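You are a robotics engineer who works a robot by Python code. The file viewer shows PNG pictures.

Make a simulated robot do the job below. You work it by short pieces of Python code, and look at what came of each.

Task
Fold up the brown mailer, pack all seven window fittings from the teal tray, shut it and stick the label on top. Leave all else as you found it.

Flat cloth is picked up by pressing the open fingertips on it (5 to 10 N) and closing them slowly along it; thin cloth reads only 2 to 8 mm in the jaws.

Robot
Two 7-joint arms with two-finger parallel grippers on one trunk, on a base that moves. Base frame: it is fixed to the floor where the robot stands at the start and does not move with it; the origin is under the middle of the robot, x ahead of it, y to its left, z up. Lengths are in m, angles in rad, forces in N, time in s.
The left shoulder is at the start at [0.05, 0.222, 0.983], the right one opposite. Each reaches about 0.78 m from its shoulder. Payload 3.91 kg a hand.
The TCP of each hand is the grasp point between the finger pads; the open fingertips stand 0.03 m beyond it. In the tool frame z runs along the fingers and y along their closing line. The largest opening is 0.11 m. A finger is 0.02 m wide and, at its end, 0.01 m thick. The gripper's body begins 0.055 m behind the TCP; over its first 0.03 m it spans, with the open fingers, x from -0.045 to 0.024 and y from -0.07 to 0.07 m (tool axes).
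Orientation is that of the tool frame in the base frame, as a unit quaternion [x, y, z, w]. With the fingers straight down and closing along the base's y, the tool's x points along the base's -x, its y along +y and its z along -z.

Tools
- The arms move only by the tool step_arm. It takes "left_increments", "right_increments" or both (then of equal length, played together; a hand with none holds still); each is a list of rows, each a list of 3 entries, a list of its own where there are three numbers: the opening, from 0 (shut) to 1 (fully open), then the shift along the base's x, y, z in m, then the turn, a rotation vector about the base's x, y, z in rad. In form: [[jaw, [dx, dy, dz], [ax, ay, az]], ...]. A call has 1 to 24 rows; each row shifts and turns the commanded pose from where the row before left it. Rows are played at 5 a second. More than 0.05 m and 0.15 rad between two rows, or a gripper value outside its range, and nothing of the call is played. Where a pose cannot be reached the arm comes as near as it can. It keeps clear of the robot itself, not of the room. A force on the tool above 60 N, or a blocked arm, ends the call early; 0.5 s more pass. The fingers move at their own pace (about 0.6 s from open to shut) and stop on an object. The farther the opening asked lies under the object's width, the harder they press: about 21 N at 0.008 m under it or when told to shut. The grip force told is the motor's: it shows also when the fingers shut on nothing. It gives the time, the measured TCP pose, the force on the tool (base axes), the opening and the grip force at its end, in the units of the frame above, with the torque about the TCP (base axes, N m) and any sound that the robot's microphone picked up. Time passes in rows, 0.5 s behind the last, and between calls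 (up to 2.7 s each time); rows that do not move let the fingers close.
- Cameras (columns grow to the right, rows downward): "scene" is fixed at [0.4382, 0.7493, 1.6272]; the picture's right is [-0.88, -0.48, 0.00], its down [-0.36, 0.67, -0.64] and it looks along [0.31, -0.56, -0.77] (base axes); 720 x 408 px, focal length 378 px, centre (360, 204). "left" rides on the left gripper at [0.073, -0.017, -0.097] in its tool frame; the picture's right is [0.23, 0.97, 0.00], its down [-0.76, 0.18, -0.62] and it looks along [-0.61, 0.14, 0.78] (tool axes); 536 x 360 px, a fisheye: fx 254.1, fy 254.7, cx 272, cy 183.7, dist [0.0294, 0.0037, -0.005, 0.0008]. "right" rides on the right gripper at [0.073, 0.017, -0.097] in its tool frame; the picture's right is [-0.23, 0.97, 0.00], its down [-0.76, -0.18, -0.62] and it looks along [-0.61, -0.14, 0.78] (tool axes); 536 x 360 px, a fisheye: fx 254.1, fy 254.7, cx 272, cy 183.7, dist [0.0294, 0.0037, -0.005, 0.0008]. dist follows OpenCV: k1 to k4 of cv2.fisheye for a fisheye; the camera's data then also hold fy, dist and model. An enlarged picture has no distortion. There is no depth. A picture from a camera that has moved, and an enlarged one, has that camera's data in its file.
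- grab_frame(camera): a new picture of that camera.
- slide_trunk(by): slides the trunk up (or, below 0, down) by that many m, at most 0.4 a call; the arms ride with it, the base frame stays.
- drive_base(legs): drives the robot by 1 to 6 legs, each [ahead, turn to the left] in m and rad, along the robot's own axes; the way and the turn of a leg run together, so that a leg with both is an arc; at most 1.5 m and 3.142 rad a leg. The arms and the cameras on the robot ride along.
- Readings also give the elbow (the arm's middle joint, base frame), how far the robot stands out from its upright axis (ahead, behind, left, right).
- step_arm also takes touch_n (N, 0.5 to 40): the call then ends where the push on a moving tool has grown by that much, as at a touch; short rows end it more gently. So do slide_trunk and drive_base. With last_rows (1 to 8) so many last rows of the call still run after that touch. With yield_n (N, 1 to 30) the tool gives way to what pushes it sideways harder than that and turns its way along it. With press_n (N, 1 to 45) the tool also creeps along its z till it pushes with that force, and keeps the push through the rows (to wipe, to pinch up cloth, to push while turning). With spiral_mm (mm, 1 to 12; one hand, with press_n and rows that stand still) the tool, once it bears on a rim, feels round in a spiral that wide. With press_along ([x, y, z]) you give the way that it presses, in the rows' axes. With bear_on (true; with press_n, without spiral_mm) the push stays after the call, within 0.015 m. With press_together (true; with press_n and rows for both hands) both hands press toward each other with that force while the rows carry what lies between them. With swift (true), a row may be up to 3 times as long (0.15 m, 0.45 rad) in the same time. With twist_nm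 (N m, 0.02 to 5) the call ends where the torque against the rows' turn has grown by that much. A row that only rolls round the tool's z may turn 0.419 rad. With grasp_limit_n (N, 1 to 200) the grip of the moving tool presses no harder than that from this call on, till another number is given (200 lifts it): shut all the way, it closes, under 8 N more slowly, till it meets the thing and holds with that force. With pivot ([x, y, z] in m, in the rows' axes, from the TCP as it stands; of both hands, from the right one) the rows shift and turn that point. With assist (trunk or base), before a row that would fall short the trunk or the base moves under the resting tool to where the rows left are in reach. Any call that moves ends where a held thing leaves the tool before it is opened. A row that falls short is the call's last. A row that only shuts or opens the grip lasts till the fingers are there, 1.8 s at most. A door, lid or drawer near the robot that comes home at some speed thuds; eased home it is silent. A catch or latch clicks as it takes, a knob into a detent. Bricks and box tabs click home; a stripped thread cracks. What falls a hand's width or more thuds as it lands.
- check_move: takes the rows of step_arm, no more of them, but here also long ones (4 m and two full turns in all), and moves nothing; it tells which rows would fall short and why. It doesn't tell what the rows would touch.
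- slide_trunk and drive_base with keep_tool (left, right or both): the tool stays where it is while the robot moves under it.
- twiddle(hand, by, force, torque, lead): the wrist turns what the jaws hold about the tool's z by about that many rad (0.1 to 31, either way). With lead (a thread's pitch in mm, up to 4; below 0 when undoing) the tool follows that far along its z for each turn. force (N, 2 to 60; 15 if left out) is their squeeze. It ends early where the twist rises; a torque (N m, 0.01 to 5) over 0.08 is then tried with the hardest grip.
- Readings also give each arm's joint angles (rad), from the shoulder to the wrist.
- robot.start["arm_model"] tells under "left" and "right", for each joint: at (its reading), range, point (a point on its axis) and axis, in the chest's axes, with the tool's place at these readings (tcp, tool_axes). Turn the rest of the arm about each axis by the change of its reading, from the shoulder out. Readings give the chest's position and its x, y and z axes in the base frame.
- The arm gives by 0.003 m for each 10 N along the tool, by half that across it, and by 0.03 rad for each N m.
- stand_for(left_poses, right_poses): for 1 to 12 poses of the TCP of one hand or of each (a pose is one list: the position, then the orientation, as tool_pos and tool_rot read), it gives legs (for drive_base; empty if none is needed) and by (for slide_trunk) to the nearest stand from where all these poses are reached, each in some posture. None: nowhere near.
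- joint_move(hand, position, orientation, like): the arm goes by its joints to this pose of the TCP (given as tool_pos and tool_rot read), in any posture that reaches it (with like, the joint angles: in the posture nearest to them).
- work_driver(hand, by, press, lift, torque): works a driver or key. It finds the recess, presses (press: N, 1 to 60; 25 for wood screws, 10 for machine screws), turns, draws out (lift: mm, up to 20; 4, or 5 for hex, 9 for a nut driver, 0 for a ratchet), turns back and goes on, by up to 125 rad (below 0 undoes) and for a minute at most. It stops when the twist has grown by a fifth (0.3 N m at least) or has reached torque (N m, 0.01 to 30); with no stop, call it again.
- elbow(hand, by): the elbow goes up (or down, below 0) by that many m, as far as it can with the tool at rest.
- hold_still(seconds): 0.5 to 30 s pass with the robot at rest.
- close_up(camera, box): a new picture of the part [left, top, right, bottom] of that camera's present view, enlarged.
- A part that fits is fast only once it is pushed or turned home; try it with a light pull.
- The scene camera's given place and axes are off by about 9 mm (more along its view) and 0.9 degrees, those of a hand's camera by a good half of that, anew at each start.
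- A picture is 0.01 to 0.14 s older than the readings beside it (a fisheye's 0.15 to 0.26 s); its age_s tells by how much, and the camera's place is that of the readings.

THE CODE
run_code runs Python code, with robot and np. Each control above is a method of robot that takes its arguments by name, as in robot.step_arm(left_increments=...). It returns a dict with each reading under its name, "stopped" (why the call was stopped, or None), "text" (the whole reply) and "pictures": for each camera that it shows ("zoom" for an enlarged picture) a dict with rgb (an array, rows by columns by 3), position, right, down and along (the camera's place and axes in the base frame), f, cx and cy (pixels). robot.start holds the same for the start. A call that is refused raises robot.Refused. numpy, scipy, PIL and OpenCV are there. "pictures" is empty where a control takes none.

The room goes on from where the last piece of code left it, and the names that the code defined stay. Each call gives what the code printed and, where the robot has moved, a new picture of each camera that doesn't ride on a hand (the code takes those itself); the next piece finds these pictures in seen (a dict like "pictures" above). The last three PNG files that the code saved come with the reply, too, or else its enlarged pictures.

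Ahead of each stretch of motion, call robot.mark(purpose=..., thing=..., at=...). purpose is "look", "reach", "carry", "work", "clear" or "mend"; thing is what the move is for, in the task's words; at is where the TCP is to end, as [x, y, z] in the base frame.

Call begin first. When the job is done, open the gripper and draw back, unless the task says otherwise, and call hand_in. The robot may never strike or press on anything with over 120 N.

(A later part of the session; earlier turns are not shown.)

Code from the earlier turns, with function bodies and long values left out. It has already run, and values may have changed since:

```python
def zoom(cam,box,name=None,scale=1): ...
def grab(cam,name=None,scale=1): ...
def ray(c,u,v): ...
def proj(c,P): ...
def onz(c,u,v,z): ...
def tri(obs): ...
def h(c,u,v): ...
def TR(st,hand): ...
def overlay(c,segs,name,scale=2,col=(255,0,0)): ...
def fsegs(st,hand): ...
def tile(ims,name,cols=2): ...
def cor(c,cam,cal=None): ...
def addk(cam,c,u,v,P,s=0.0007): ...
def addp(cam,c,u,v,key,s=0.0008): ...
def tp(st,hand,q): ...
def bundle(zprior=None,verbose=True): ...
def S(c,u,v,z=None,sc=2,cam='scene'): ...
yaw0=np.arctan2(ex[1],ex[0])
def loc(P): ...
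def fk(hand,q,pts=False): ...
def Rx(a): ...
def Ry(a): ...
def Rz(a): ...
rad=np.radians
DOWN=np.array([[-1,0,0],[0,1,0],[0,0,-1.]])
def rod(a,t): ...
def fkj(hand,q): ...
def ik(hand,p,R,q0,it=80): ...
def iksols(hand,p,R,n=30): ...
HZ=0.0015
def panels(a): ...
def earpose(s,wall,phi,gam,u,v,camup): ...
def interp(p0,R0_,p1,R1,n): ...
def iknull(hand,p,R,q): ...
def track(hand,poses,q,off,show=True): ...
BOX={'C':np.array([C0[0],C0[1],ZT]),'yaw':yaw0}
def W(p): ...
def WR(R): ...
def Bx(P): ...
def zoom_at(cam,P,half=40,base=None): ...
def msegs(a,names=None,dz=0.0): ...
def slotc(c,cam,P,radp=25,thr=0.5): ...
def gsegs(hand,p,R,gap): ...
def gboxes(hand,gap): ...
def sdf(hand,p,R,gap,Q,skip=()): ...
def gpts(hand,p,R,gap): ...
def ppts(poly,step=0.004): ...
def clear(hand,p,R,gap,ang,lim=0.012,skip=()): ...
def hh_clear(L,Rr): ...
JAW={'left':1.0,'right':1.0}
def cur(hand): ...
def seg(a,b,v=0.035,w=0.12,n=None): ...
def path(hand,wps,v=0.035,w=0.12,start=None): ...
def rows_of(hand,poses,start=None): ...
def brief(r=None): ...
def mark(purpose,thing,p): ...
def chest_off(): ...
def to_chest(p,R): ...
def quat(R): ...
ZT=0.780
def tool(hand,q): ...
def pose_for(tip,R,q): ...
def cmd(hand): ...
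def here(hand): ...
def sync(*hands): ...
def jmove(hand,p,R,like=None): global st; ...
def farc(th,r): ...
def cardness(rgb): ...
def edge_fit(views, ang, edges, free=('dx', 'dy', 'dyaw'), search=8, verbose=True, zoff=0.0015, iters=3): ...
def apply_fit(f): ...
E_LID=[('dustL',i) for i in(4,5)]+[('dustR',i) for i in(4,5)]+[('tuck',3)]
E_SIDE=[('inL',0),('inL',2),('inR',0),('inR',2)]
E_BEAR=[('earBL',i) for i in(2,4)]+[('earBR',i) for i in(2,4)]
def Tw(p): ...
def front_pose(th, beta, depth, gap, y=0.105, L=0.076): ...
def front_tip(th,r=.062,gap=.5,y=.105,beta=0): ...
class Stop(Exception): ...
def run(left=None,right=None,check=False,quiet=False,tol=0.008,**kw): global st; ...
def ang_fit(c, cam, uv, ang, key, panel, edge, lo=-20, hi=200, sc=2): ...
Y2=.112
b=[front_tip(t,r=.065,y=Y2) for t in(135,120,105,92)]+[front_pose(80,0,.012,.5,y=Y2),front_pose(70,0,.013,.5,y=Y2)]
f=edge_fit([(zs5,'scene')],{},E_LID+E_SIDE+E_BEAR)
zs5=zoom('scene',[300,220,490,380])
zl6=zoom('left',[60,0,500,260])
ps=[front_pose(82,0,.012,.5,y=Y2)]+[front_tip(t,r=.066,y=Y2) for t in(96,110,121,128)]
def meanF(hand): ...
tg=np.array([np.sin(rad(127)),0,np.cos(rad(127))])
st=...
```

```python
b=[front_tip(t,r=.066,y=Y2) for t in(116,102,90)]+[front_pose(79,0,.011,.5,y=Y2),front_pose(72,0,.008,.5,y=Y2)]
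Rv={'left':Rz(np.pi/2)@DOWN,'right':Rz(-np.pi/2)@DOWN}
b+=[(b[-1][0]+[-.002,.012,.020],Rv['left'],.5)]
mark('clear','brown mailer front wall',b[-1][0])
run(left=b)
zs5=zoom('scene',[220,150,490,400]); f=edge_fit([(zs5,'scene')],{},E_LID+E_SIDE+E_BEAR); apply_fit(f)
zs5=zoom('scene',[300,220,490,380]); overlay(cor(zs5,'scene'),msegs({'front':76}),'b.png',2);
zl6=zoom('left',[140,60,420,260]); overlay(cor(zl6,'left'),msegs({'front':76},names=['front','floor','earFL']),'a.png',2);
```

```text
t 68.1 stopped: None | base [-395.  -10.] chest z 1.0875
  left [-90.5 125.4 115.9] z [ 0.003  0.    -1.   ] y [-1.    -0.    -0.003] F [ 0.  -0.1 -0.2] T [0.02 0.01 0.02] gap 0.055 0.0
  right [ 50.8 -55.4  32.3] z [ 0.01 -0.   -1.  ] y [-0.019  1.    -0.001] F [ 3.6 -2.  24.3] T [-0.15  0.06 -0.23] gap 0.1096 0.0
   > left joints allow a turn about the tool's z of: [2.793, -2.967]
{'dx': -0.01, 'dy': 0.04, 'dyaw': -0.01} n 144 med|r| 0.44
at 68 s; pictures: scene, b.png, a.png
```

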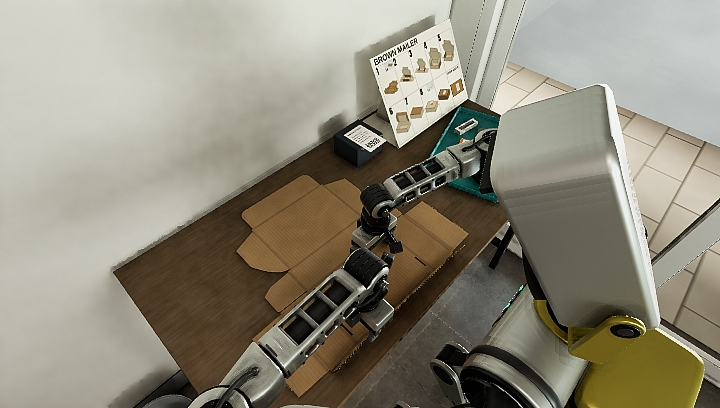

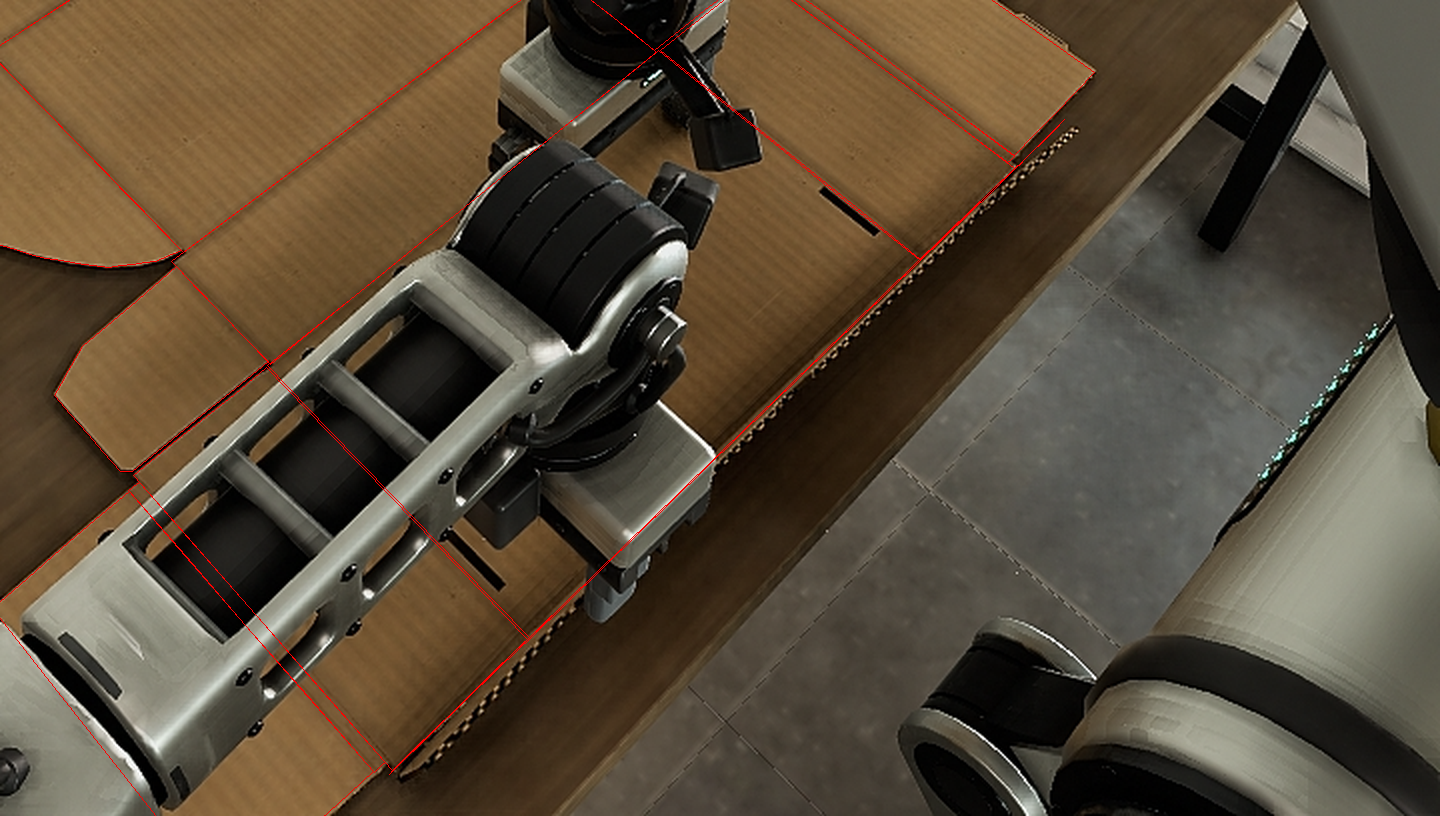

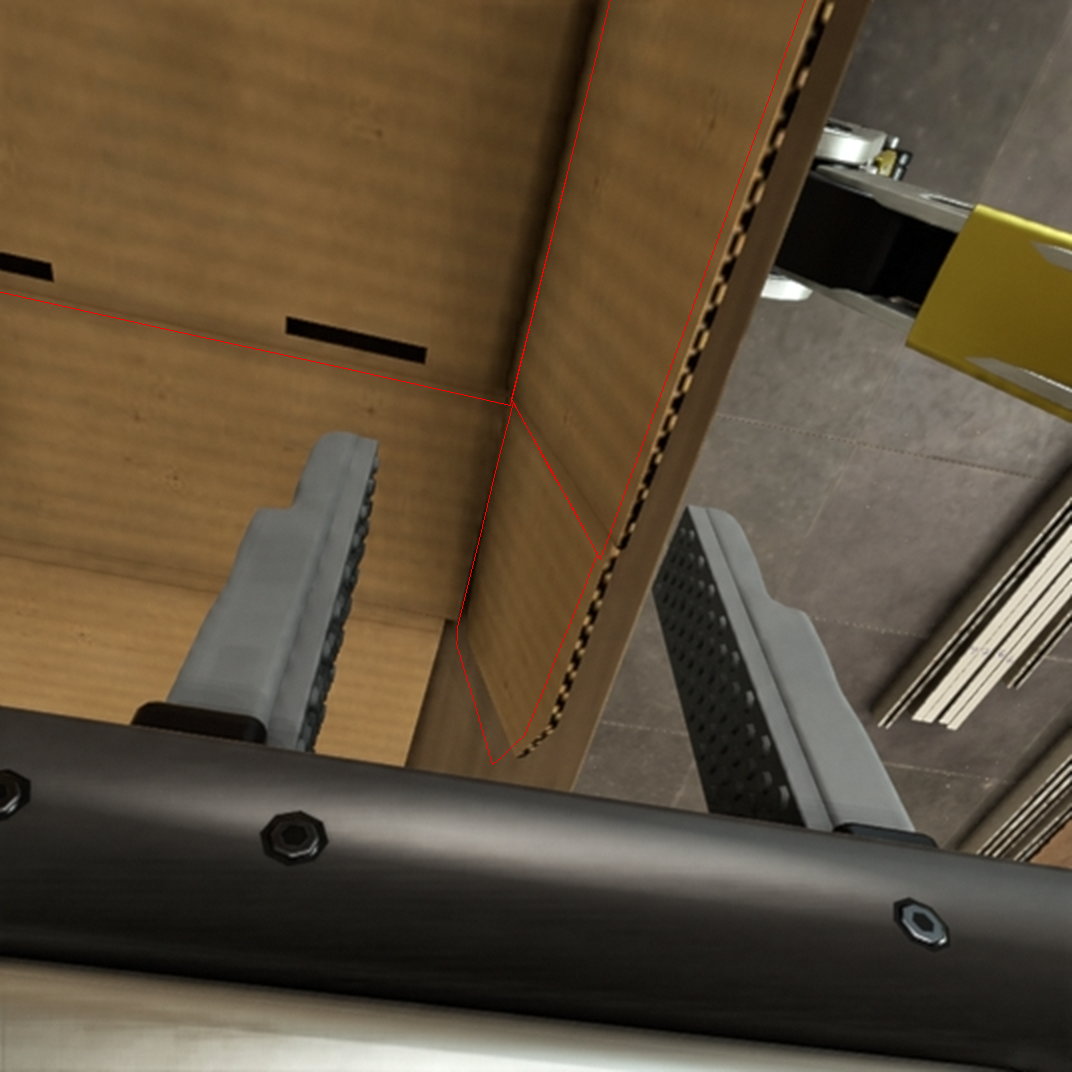

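```python
def ear_front_rows(hand,Hx=-.094,ztip=.038,r=.052,gap_end=.0125):
    s=1 if hand=='left' else -1; R=Rv[hand]; out=[]
    def F(phi):
        d=np.array([np.sin(rad(phi)),np.cos(rad(phi))]); n=np.array([-d[1],d[0]])
        return np.array([Hx,.1355])+r*d+n*(.0015+.0075*abs(n[0])+.010*abs(n[1]))
    def row(phi,xn):
        f=F(phi); xp=f[0]-.007; xn=min(xn,xp)
        return (np.array([(xp+xn)/2,s*f[1],ztip+.03]),R,(xp-xn)/.11)
    sweep=[row(a,xn) for a,xn in((0,-.128),(15,-.128),(30,-.128),(45,-.128),(60,-.128),(75,-.128),(90,-.128),(105,-.126),(120,-.122),(135,-.116),(148,-.108),(160,-.100))]
    end=(np.array([-.0928+gap_end/2,s*.085,ztip+.03]),R,gap_end/.11)
    back=[row(a,xn) for a,xn in((155,-.108),(135,-.120),(115,-.126),(95,-.128),(78,-.128),(64,-.128))]
    return sweep+[end],back
sw,bk=ear_front_rows('left')
start=(np.array([-.138,.187,.068]),Rv['left'],0)
appr=path('left',[([-.135,.165,.112],Rv['left'],.15),([-.139,.187,.10],Rv['left'],0),start])
for (p,R,j),a in zip(sw,(0,15,30,45,60,75,90,105,120,135,148,160,172)): print(a,np.round(p*1000),round(j*110),clear('left',p,R,j*.11,{'front':85,'earFL':a},lim=.006),hh_clear((p,R,j*.11),cur('right')+(.11,)))
for p,R,j in appr: print(np.round(p*1000),clear('left',p,R,j*.11,{'front':73,'earFL':-4}))
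run(left=appr+sw,check=True)
```

```text
0 [-119.  188.   68.] 18 ['earFL:fing:-4'] 118mm Lcam-Rcam
15 [-113.  189.   68.] 30 ['earFL:fing:-3'] 118mm Lcam-Rcam
30 [-107.  187.   68.] 42 ['earFL:fing:-2'] 115mm Lcam-Rcam
45 [-101.  182.   68.] 54 ['earFL:fing:-2'] 109mm Lcam-Rcam
60 [-95. 174.  68.] 65 ['earFL:fing:-2'] 100mm Lcam-Rcam
75 [-91. 162.  68.] 74 ['earFL:fing:-1'] 89mm Lcam-Rcam
90 [-88. 147.  68.] 79 ['earFL:fing:-1'] 75mm Lcam-Rcam
105 [-87. 135.  68.] 79 ['earFL:fing:0'] 64mm Lcam-Rcam
120 [-86. 122.  68.] 73 ['earFL:tip:0'] 53mm Lcam-Rcam
135 [-85. 109.  68.] 62 ['earFL:tip:1'] 42mm Lcam-Rcam
148 [-85.  98.  68.] 46 ['earFL:tip:0'] 35mm Lcam-Rcam
160 [-86.  91.  68.] 28 ['front:fing:1', 'earFL:tip:1'] 30mm Lcam-Rcam
172 [-87.  85.  68.] 13 ['front:fing:-6', 'earFL:fing:-0'] 26mm Lcam-Rcam
[-113.  144.  114.] []
[-135.  165.  112.] ['earFL:tip:10']
[-139.  187.  100.] []
[-138.  187.   68.] ['earFL:fing:6']
check: left hand would fall short: row 3 (row 3: joint 4 at its end (1 is at the shoulder); short by 0.009 m and 0.0 rad; another posture of the arm reaches the last pose; with assist the robot looks for a place from which the rows are in reach)
at 68 s; pictures: scene
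```

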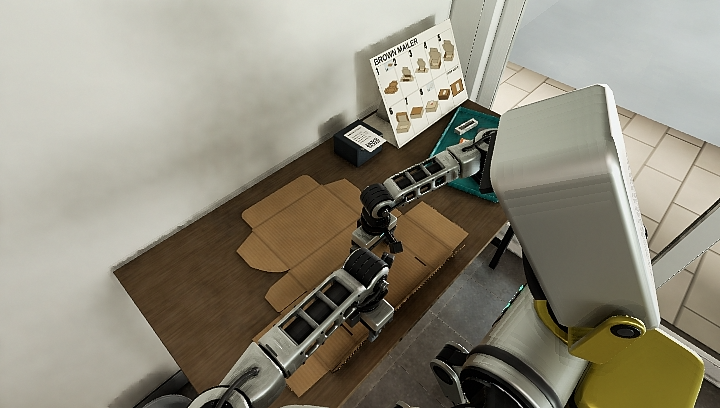

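```python
Rt=Ry(rad(7))@Rv['left']
appr=path('left',[([-.128,.165,.116],Rt,.15),([-.138,.187,.10],Rt,0),([-.139,.187,.068],Rt,0)])
sw2=[(p,Ry(rad(max(0,5-2*i)))@R,j) for i,(p,R,j) in enumerate(sw)]
for p,R,j in appr: print(np.round(p*1000),clear('left',p,R,j*.11,{'front':73,'earFL':-4}))
def ok(left=None,right=None):
    a={}
    n=max(len(left or []),len(right or [])); k=int(np.ceil(n/24))
    for hd,ps in(('left',left),('right',right)):
        if ps:
            ps=list(ps)+[ps[-1]]*(n-len(ps)); idx=list(range(n-1,-1,-k))[::-1]; a[hd+'_increments']=rows_of(hd,[ps[i] for i in idx],cmd(hd))
    t=robot.check_move(**a)['text']
    if 'every row is in reach' not in t: raise Stop(t)
ok(left=appr+sw2)
mark('reach','brown mailer left front ear',appr[-1][0]); run(left=appr,quiet=True)
mark('work','brown mailer left front ear',sw2[-1][0]); run(left=sw2+[sw2[-1]]*3)
zs5=zoom('scene',[300,220,490,380]); overlay(cor(zs5,'scene'),msegs({'front':88,'earFL':170}),'b.png',2);
zl6=zoom('left',[140,60,420,260],'a.png',2)
```

```text
[-109.  144.  116.] []
[-128.  165.  116.] ['earFL:tip:12']
[-138.  187.  100.] []
[-139.  187.   68.] ['earFL:fing:7']
t 72.6 stopped: None | base [-395.  -10.] chest z 1.0815
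  left [-85.3  83.6  67.4] z [ 0.006 -0.002 -1.   ] y [-1.     0.001 -0.006] F [-0.4 -1.  -0.3] T [0.   0.03 0.02] gap 0.0118 0.1
  right [ 53.9 -57.1  32.5] z [ 0.014  0.    -1.   ] y [-0.031  1.    -0.   ] F [ 5.7 -5.4 23.2] T [-0.08  0.02  0.1 ] gap 0.1096 0.0
   > left_mean force: [-1.09, 0.39, 0.33]
   > right_mean force: [3.98, -6.89, 23.48]
   > left joints allow a turn about the tool's z of: [2.967, -2.967]
at 73 s; pictures: scene, b.png, a.png
```

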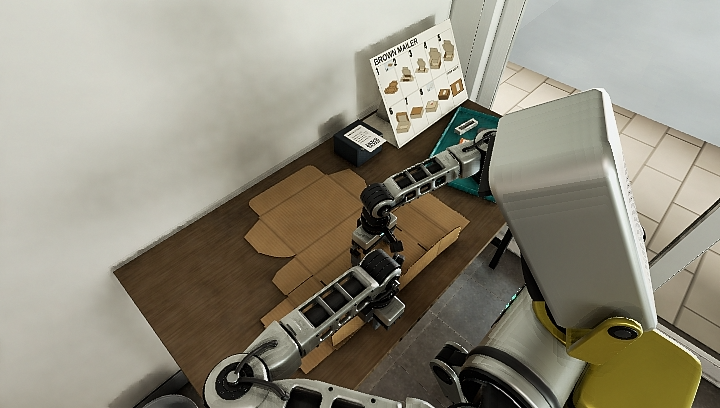

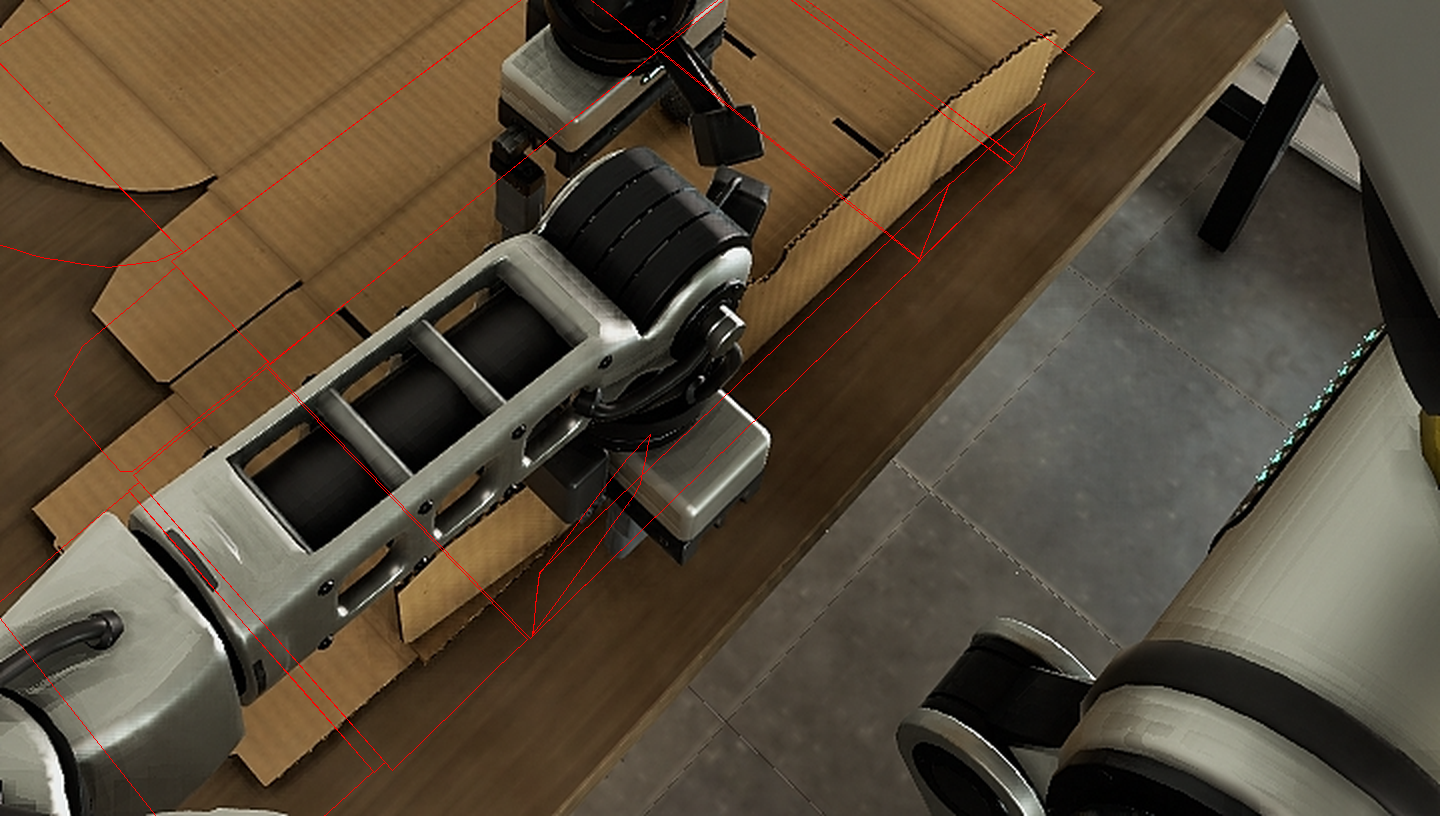

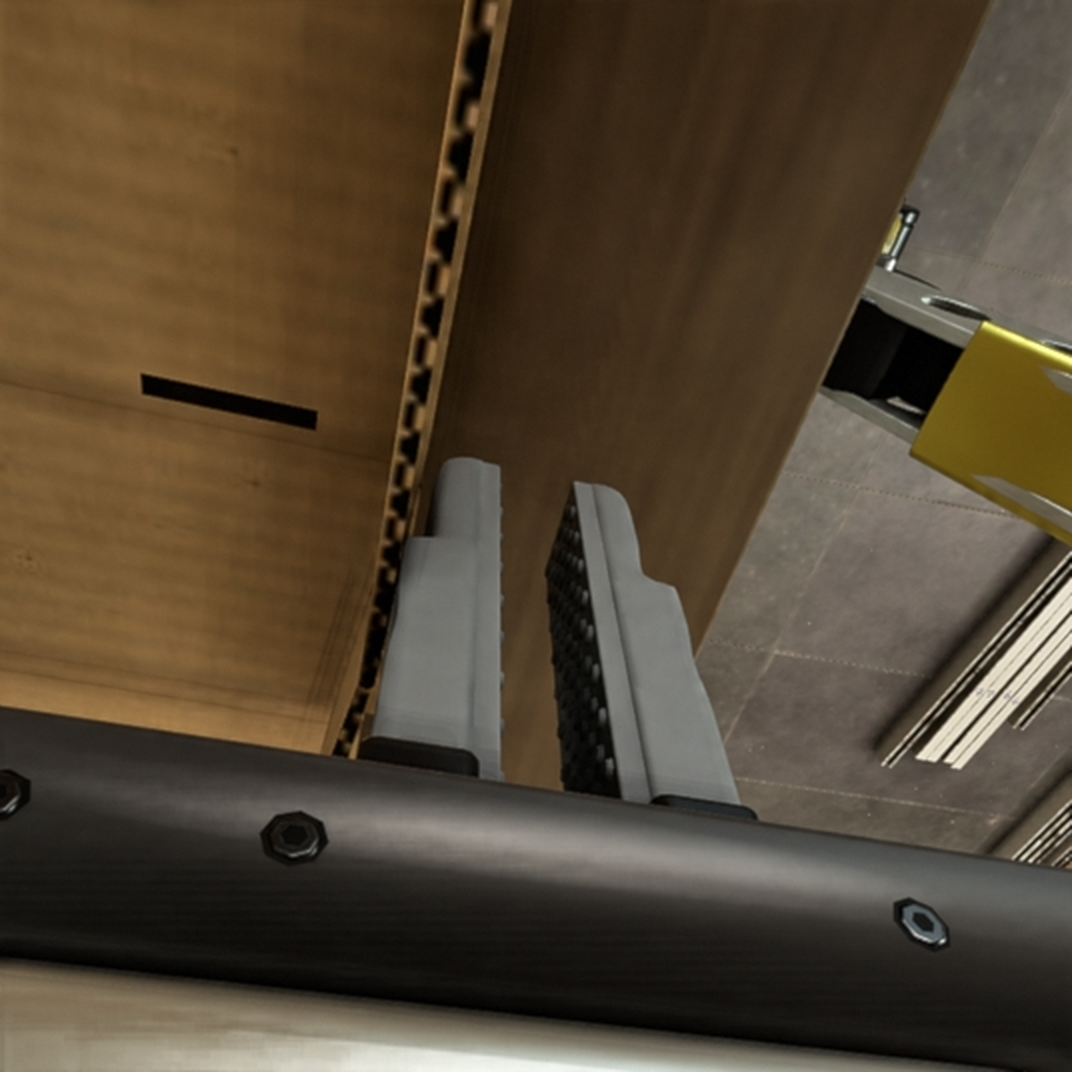

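```python
# slot centres give a first guess
a1=onz(cor(zs5,'scene'),300/2,284/2,ZT+.003); a2=onz(cor(zs5,'scene'),213/2,179/2,ZT+.003); a3=onz(cor(zs5,'scene'),858/2,138/2,ZT+.003)
def rigid(model,world):
    m=np.array(model)[:,:2]; w=np.array(world)[:,:2]; mc,wc=m.mean(0),w.mean(0); H=(m-mc).T@(w-wc)
    yaw=np.arctan2(H[0,1]-H[1,0],H[0,0]+H[1,1]); c=wc-Rz(yaw)[:2,:2]@mc
    print('shift',np.round(Bx([c[0],c[1],ZT])*1000,1),'turn',round(np.degrees(yaw-BOX['yaw']),2),'res',np.round(np.linalg.norm((m@Rz(yaw)[:2,:2].T+c)-w,axis=1)*1000,1))
    BOX['C']=np.array([c[0],c[1],ZT]); BOX['yaw']=yaw
rigid([[.091,.1355,0],[.169,.128,0],[-.047,-.1318,0]],[a1,a2,a3])
def refit(ang={},edges=None,box=[220,130,500,400],name='b.png',sc=2.2):
    global zs5
    zs5=zoom('scene',box)
    for s_ in(7,4):
        f=edge_fit([(zs5,'scene')],ang,edges or E_LID+E_SIDE+E_BEAR,search=s_); apply_fit(f)
    if name: overlay(cor(zs5,'scene'),msegs(ang,dz=.001),name,sc)
refit({'front':97}); brief()
print('table edge',Bx(Tw([-.203,.1,0])),Bx(Tw([-.203,-.1,0])),'yaw vs table',np.degrees(BOX['yaw']-yaw0))
zoom('scene',[300,110,400,190],'a.png',1.6); zoom('scene',[285,300,385,385],'c.png',1.6);
```

```text
shift [ 24.2 -38.6   0. ] turn 0.42 res [0.2 0.3 0.3]
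{'dx': -0.59, 'dy': -0.19, 'dyaw': -0.67} n 139 med|r| 0.48
{'dx': -0.01, 'dy': -0.07, 'dyaw': 0.03} n 135 med|r| 0.47
t 72.6 stopped: None | base [-419.   27.] chest z 1.0815
  left [-109.4  122.1   67.4] z [ 0.006 -0.002 -1.   ] y [-1.    -0.003 -0.006] F [-0.4 -1.  -0.3] T [0.   0.03 0.02] gap 0.0118 0.1
  right [ 30.3 -18.1  32.5] z [ 0.014  0.    -1.   ] y [-0.035  0.999 -0.   ] F [ 5.7 -5.4 23.2] T [-0.08  0.02  0.1 ] gap 0.1096 0.0
   > left_mean force: [-1.09, 0.39, 0.33]
   > right_mean force: [3.98, -6.89, 23.48]
   > left joints allow a turn about the tool's z of: [2.967, -2.967]
table edge [-0.1722  0.1294  0.    ] [-0.1656 -0.0705  0.    ] yaw vs table -1.878039836142411
at 73 s; pictures: b.png, a.png, c.png
```

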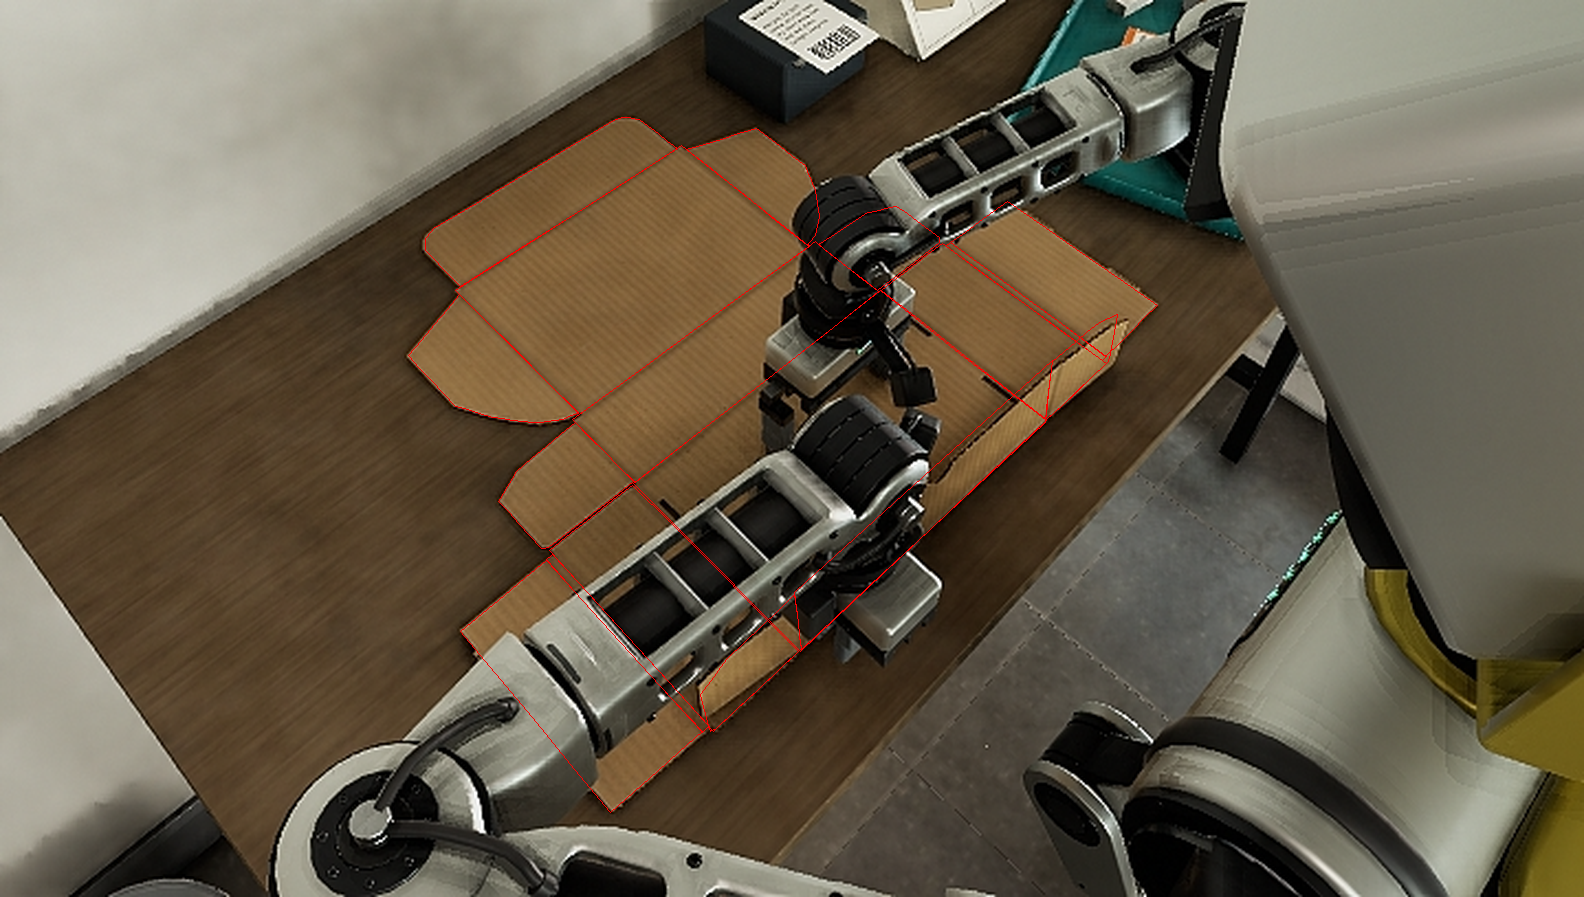

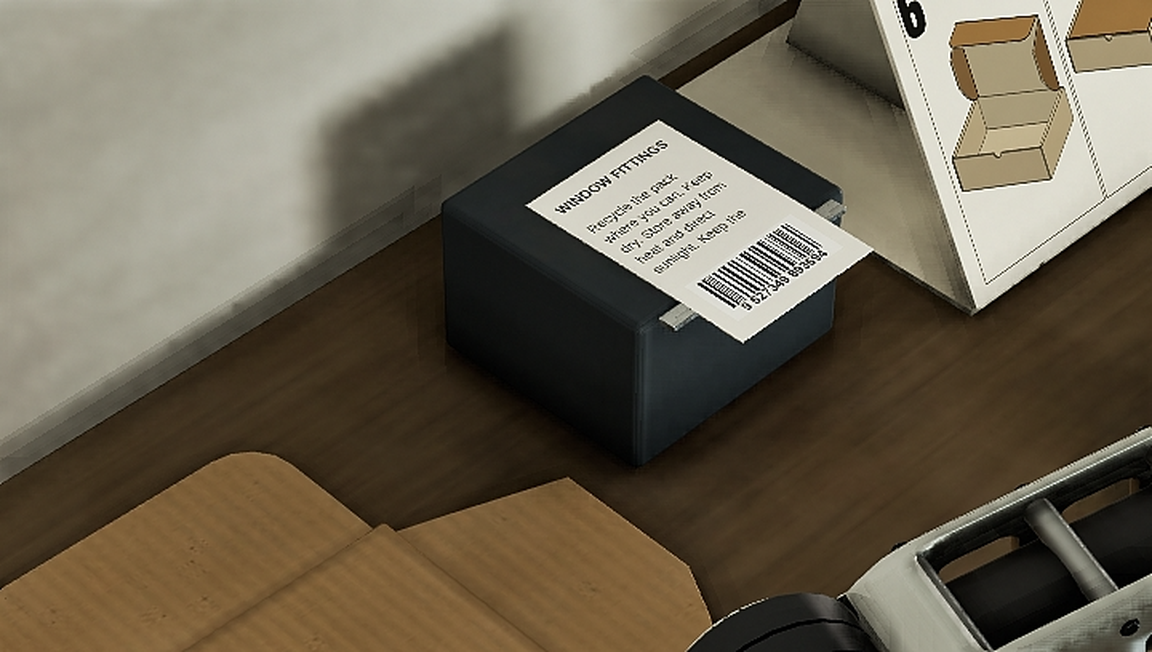

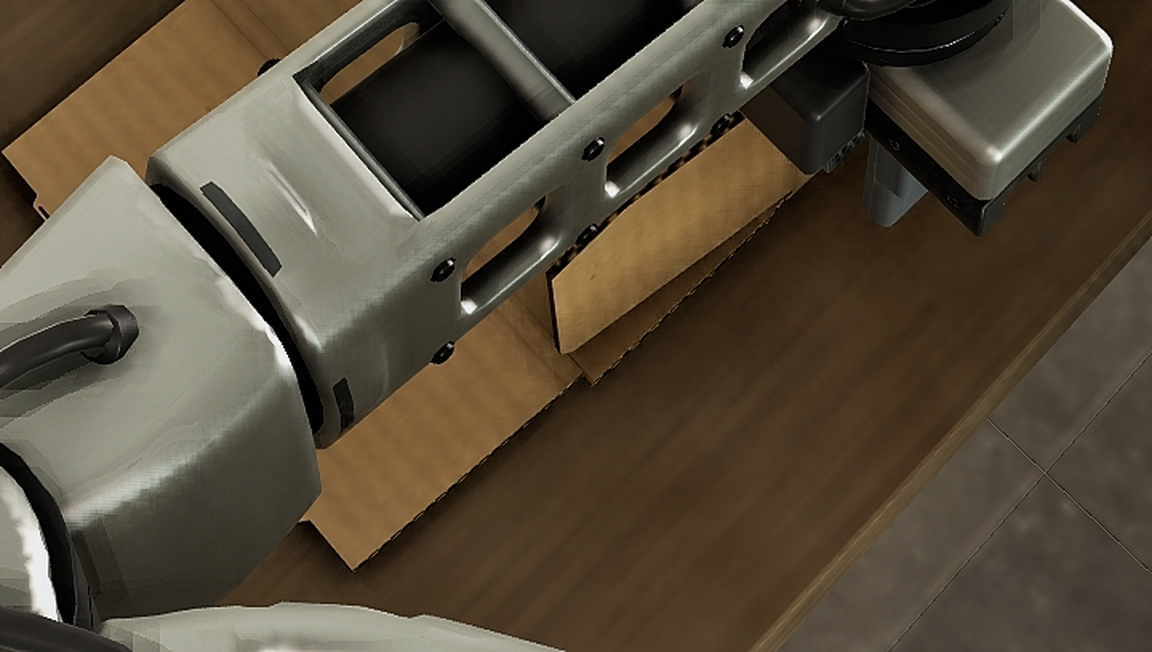

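```python
def frames(a):
    g=lambda k:rad(a.get(k,0)); Fm={}
    def comp(A,R,pt): pt=np.array(pt,float); return (A[0]@R, A[0]@(pt-R@pt)+A[1])
    I=(np.eye(3),np.zeros(3)); Fm['floor']=I
    Fm['front']=comp(I,Ry(g('front')),[-.091,0,HZ]); Fm['back']=comp(I,Ry(-g('back')),[.091,0,HZ])
    Fm['lid']=comp(Fm['back'],Ry(-g('lid')),[.169,0,HZ]); Fm['tuck']=comp(Fm['lid'],Ry(-g('tuck')),[.342,0,HZ])
    for s,n in((1,'L'),(-1,'R')):
        Fm['earF'+n]=comp(Fm['front'],Rx(s*g('earF'+n)),[0,s*.1355,HZ]); Fm['earB'+n]=comp(Fm['back'],Rx(s*g('earB'+n)),[0,s*.1355,HZ])
        Fm['out'+n]=comp(I,Rx(s*g('out'+n)),[0,s*.138,HZ]); Fm['top'+n]=comp(Fm['out'+n],Rx(s*g('top'+n)),[0,s*.217,HZ]); Fm['in'+n]=comp(Fm['top'+n],Rx(s*g('in'+n)),[0,s*.223,HZ])
        Fm['dust'+n]=comp(Fm['lid'],Rx(s*g('dust'+n)),[0,s*.128,HZ])
    return Fm
def Rxz(x,z):
    z=np.array(z,float); z/=np.linalg.norm(z); x=np.array(x,float); x=x-z*(x@z); x/=np.linalg.norm(x); return np.array([x,np.cross(z,x),z]).T
def on_panel(ang,panel,tip,xdir,zdir,jaw):
    # gripper pose whose fingertips' middle is at flat point 'tip', given in the panel's flat coordinates
    A,t=frames(ang)[panel]; R=Rxz(xdir,zdir); p=np.array(tip,float)-0.03*R[:,2]
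    return (A@p+t,A@R,jaw)
def fear(n,wall,phi,jaw,v=.036,u=.072):
    s=1 if n=='L' else -1
    return on_panel({'front':wall,'earF'+n:phi},'earF'+n,[-.091-v,s*(.1355+u),HZ],[0,-s,0],[1,0,0],jaw)
pre=fear('L',76,12,.4,v=.085)
p,R=cmd('left')
ps=path('left',[(p+[-.012,0,.03],R,JAW['left']),(p+[-.014,.02,.056],R,.25),pre])
ok(left=ps+[fear('L',76,12,.4)]+[fear('L',80,a,0) for a in range(20,165,10)])
for a in (12,50,90,130,150,160,163): q=fear('L',80,a,0); print(a,np.round(q[0]*1000),clear('left',q[0],q[1],.003,{'front':80,'earFL':a},lim=.01),hh_clear((q[0],q[1],.003),cur('right')+(.11,)))
mark('mend','brown mailer left front ear',pre[0]); run(left=ps)
refit({'front':75,'earFL':12})
zl6=zoom('left',[140,60,420,260]); overlay(cor(zl6,'left'),msegs({'front':75,'earFL':12},names=['front','floor','earFL']),'a.png',2);
```

```text
12 [-88. 206.  69.] ['earFL:tip:-0'] 96mm Lcam-Rcam
50 [-48. 182.  76.] ['earFL:tip:-0'] 93mm Lcam-Rcam
90 [-32. 136.  79.] ['earFL:tip:-0'] 45mm Lrail-Rbody
130 [-48.  89.  76.] ['earFL:tip:-0'] 15mm Lrail-Rcam
150 [-67.  73.  73.] ['earFL:fing:-0'] 8mm Lblk-Rcam
160 [-78.  68.  71.] ['front:fing:4', 'earFL:tip:-0'] 10mm Lblk-Rcam
163 [-82.  67.  70.] ['front:fing:1', 'earFL:tip:-0'] 10mm Lblk-Rcam
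t 74.0 stopped: None | base [-419.   27.] chest z 1.0815
  left [-107.5  205.2  114.6] z [ 0.247  0.005 -0.969] y [-0.948  0.211 -0.24 ] F [-0.9 -0.3 -0.2] T [ 0.02 -0.   -0.01] gap 0.0442 0.0
  right [ 30.3 -18.   32.5] z [ 0.014  0.    -1.   ] y [-0.035  0.999 -0.   ] F [ 6.4 -5.5 24.2] T [-0.16  0.02  0.13] gap 0.1101 0.1
   > left joints allow a turn about the tool's z of: [2.793, -3.316]
{'dx': 0.09, 'dy': 0.1, 'dyaw': -0.06} n 127 med|r| 0.43
{'dx': 0.02, 'dy': -0.02, 'dyaw': 0.01} n 124 med|r| 0.44
at 74 s; pictures: scene, b.png, a.png
```

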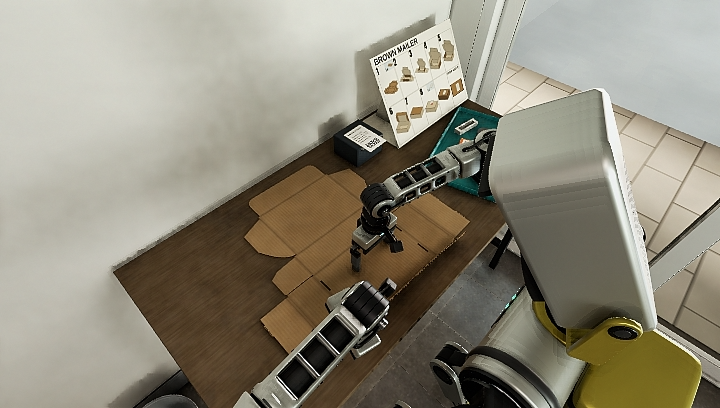

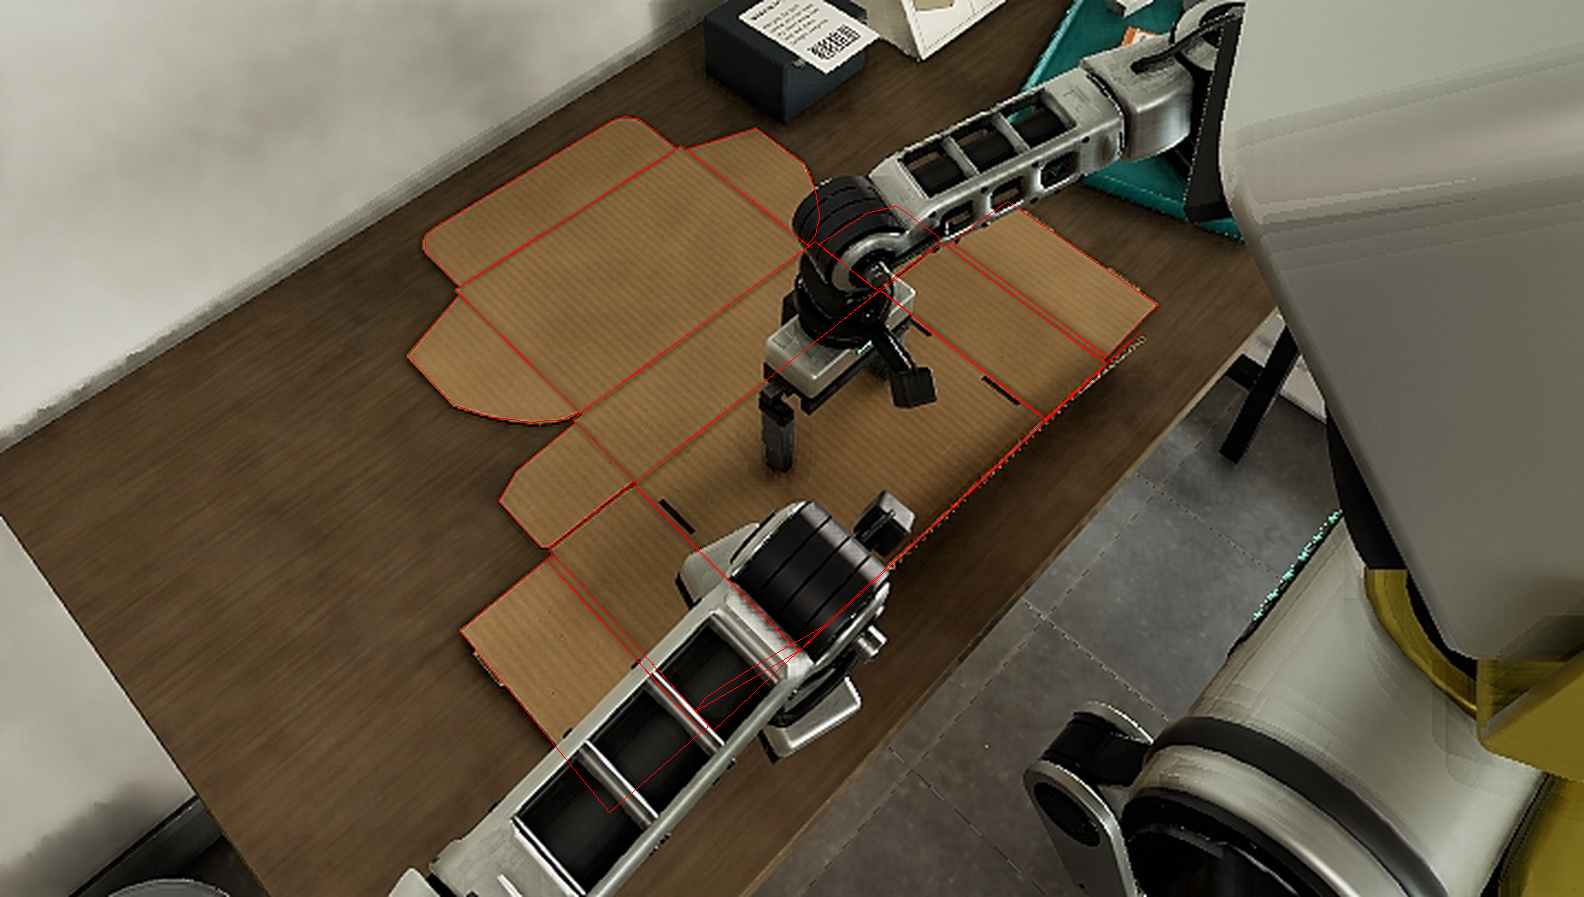

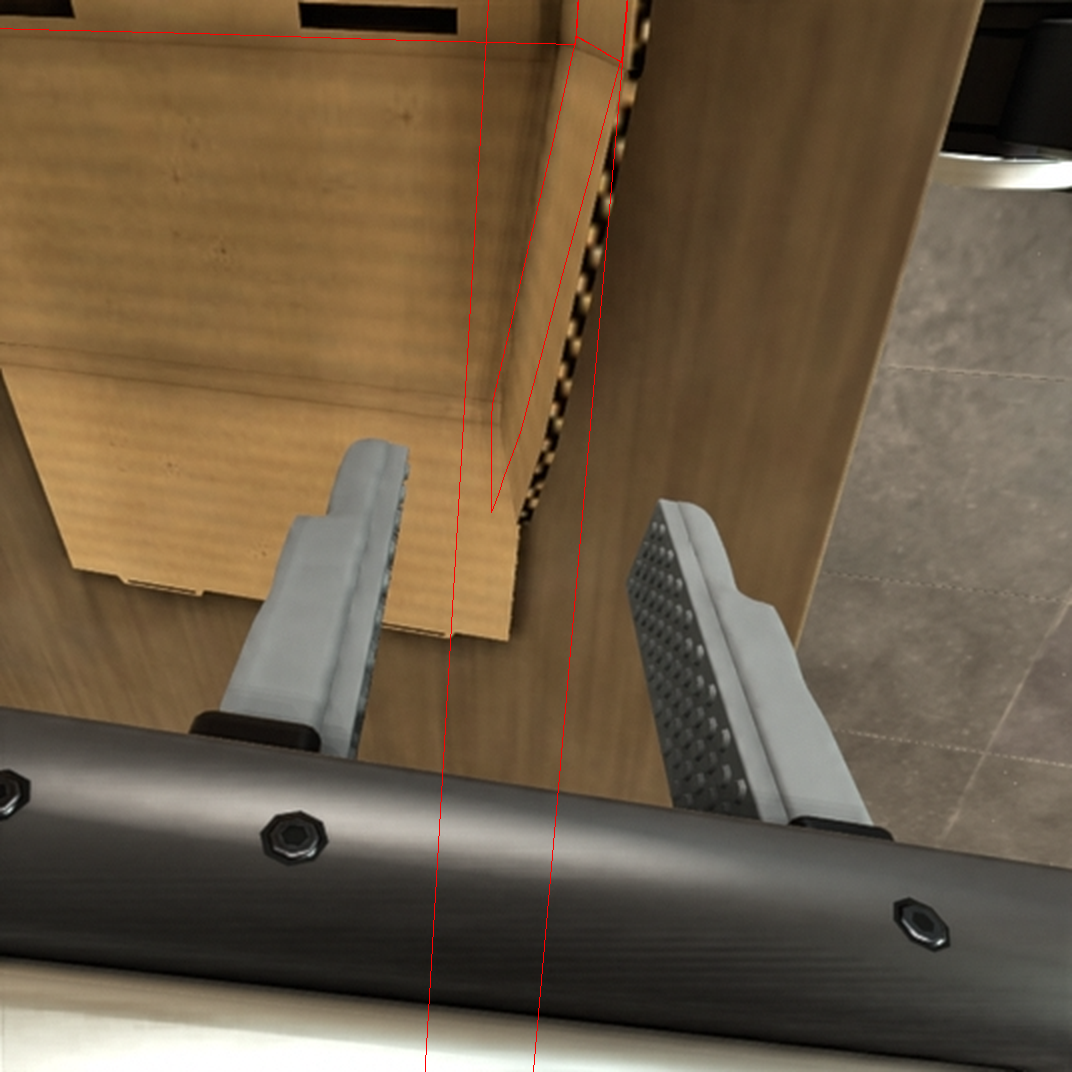

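```python
WA=73
dn=path('left',[fear('L',WA,9,.2,v=.055),fear('L',WA,9,.05)],v=.025)
t1=[fear('L',WA,a,.045) for a in np.arange(9,82,8)]
print([hh_clear((q[0],q[1],.005),cur('right')+(.11,)) for q in [fear('L',WA,a,0) for a in(130,140,150,160)]])
mark('reach','brown mailer left front ear',dn[-1][0]); run(left=dn,quiet=True)
mark('work','brown mailer left front ear',fear('L',WA,160,0)[0]); run(left=t1+[t1[-1]]*2)
refit({'front':WA,'earFL':81})
```

```text
['27mm Lrail-Rcam', '15mm Lblk-Rcam', '16mm Lblk-Rcam', '16mm Lblk-Rcam']
t 77.8 stopped: None | base [-419.   27.] chest z 1.0814
  left [-43.9 147.3  84.6] z [ 0.297 -0.003 -0.955] y [-0.145  0.988 -0.049] F [-1.4  0.5  0.7] T [-0.02 -0.02 -0.03] gap 0.0048 0.1
  right [ 30.1 -18.1  32.5] z [ 0.014  0.    -1.   ] y [-0.036  0.999 -0.   ] F [ 5.5 -5.7 26.4] T [-0.11  0.06  0.09] gap 0.1098 0.0
   > left_mean force: [-0.36, 0.82, 0.06]
   > right_mean force: [3.82, -7.37, 26.06]
   > left joints allow a turn about the tool's z of: [1.571, -4.712]
{'dx': -0.12, 'dy': 0.06, 'dyaw': 0.0} n 140 med|r| 0.49
{'dx': -0.03, 'dy': -0.12, 'dyaw': 0.0} n 134 med|r| 0.47
at 78 s; pictures: scene, b.png
```

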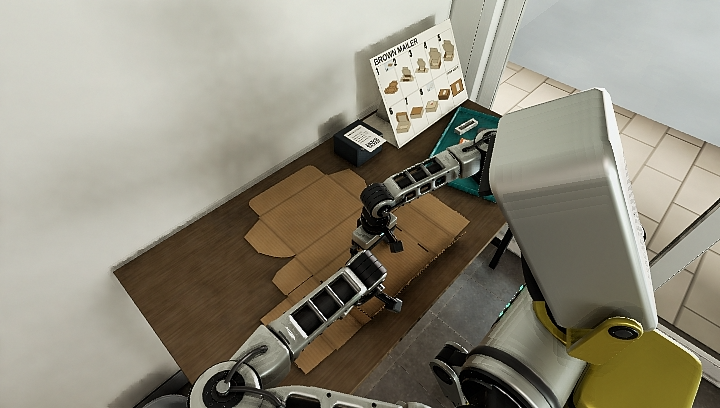

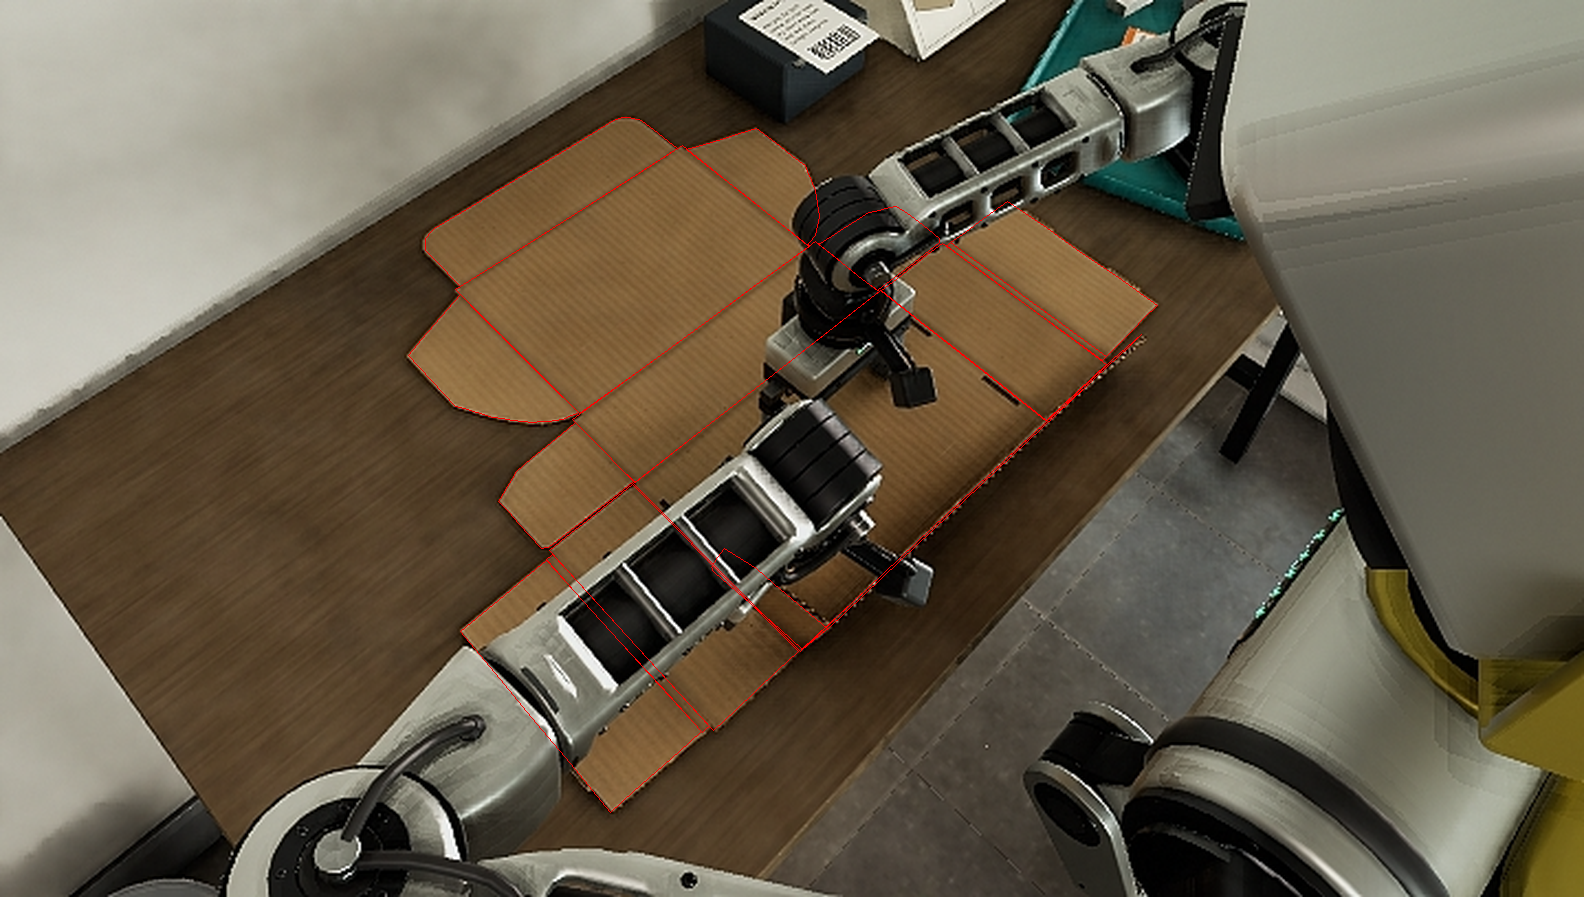

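```python
t2=[fear('L',WA,a,.04) for a in np.arange(89,162,8)]
ok(left=t2)
run(left=t2+[t2[-1]]*2)
zoom('left',[140,60,420,260],'c.png',1.5)
t3=[fear('L',WA,a,j) for a,j in zip(np.arange(153,80,-8),(.04,.04,.06,.1,.15,.2,.3,.4,.5,.55))]
mark('clear','brown mailer left front ear',t3[-1][0]); run(left=t3+[t3[-1]])
refit({'front':WA,'earFL':81})
zl6=zoom('left',[140,20,420,260]); overlay(cor(zl6,'left'),msegs({'front':WA,'earFL':81},names=['front','floor','earFL']),'a.png',2);
```

```text
t 80.9 stopped: None | base [-419.   27.] chest z 1.0868
  left [-87.6  67.2  69.9] z [ 0.291 -0.    -0.957] y [0.905 0.324 0.275] F [ 0.7 -0.4 -0.2] T [-0.03 -0.14  0.06] gap 0.0061 2.3
  right [ 30.3 -17.9  32.5] z [ 0.012  0.    -1.   ] y [-0.036  0.999 -0.   ] F [ 4.7 -6.6 26.3] T [-0.14  0.03  0.12] gap 0.1098 0.0
   > left_mean force: [0.35, -1.15, 0.0]
   > right_mean force: [3.04, -7.68, 25.84]
   > left joints allow a turn about the tool's z of: [0.524, -5.76]
t 83.2 stopped: None | base [-419.   27.] chest z 1.0823
  left [-44.9 147.   86.3] z [ 0.293 -0.001 -0.956] y [-0.151  0.987 -0.048] F [-0.6  0.  -0.1] T [0.01 0.01 0.  ] gap 0.0606 0.0
  right [ 30.3 -17.9  32.5] z [ 0.012  0.    -1.   ] y [-0.036  0.999 -0.   ] F [ 5.9 -5.2 23.8] T [-0.18 -0.01  0.14] gap 0.1098 0.0
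   > left joints allow a turn about the tool's z of: [1.571, -4.712]
{'dx': -0.06, 'dy': 0.22, 'dyaw': -0.02} n 140 med|r| 0.47
{'dx': 0.0, 'dy': -0.05, 'dyaw': 0.03} n 135 med|r| 0.52
at 83 s; pictures: scene, c.png, b.png, a.png
```

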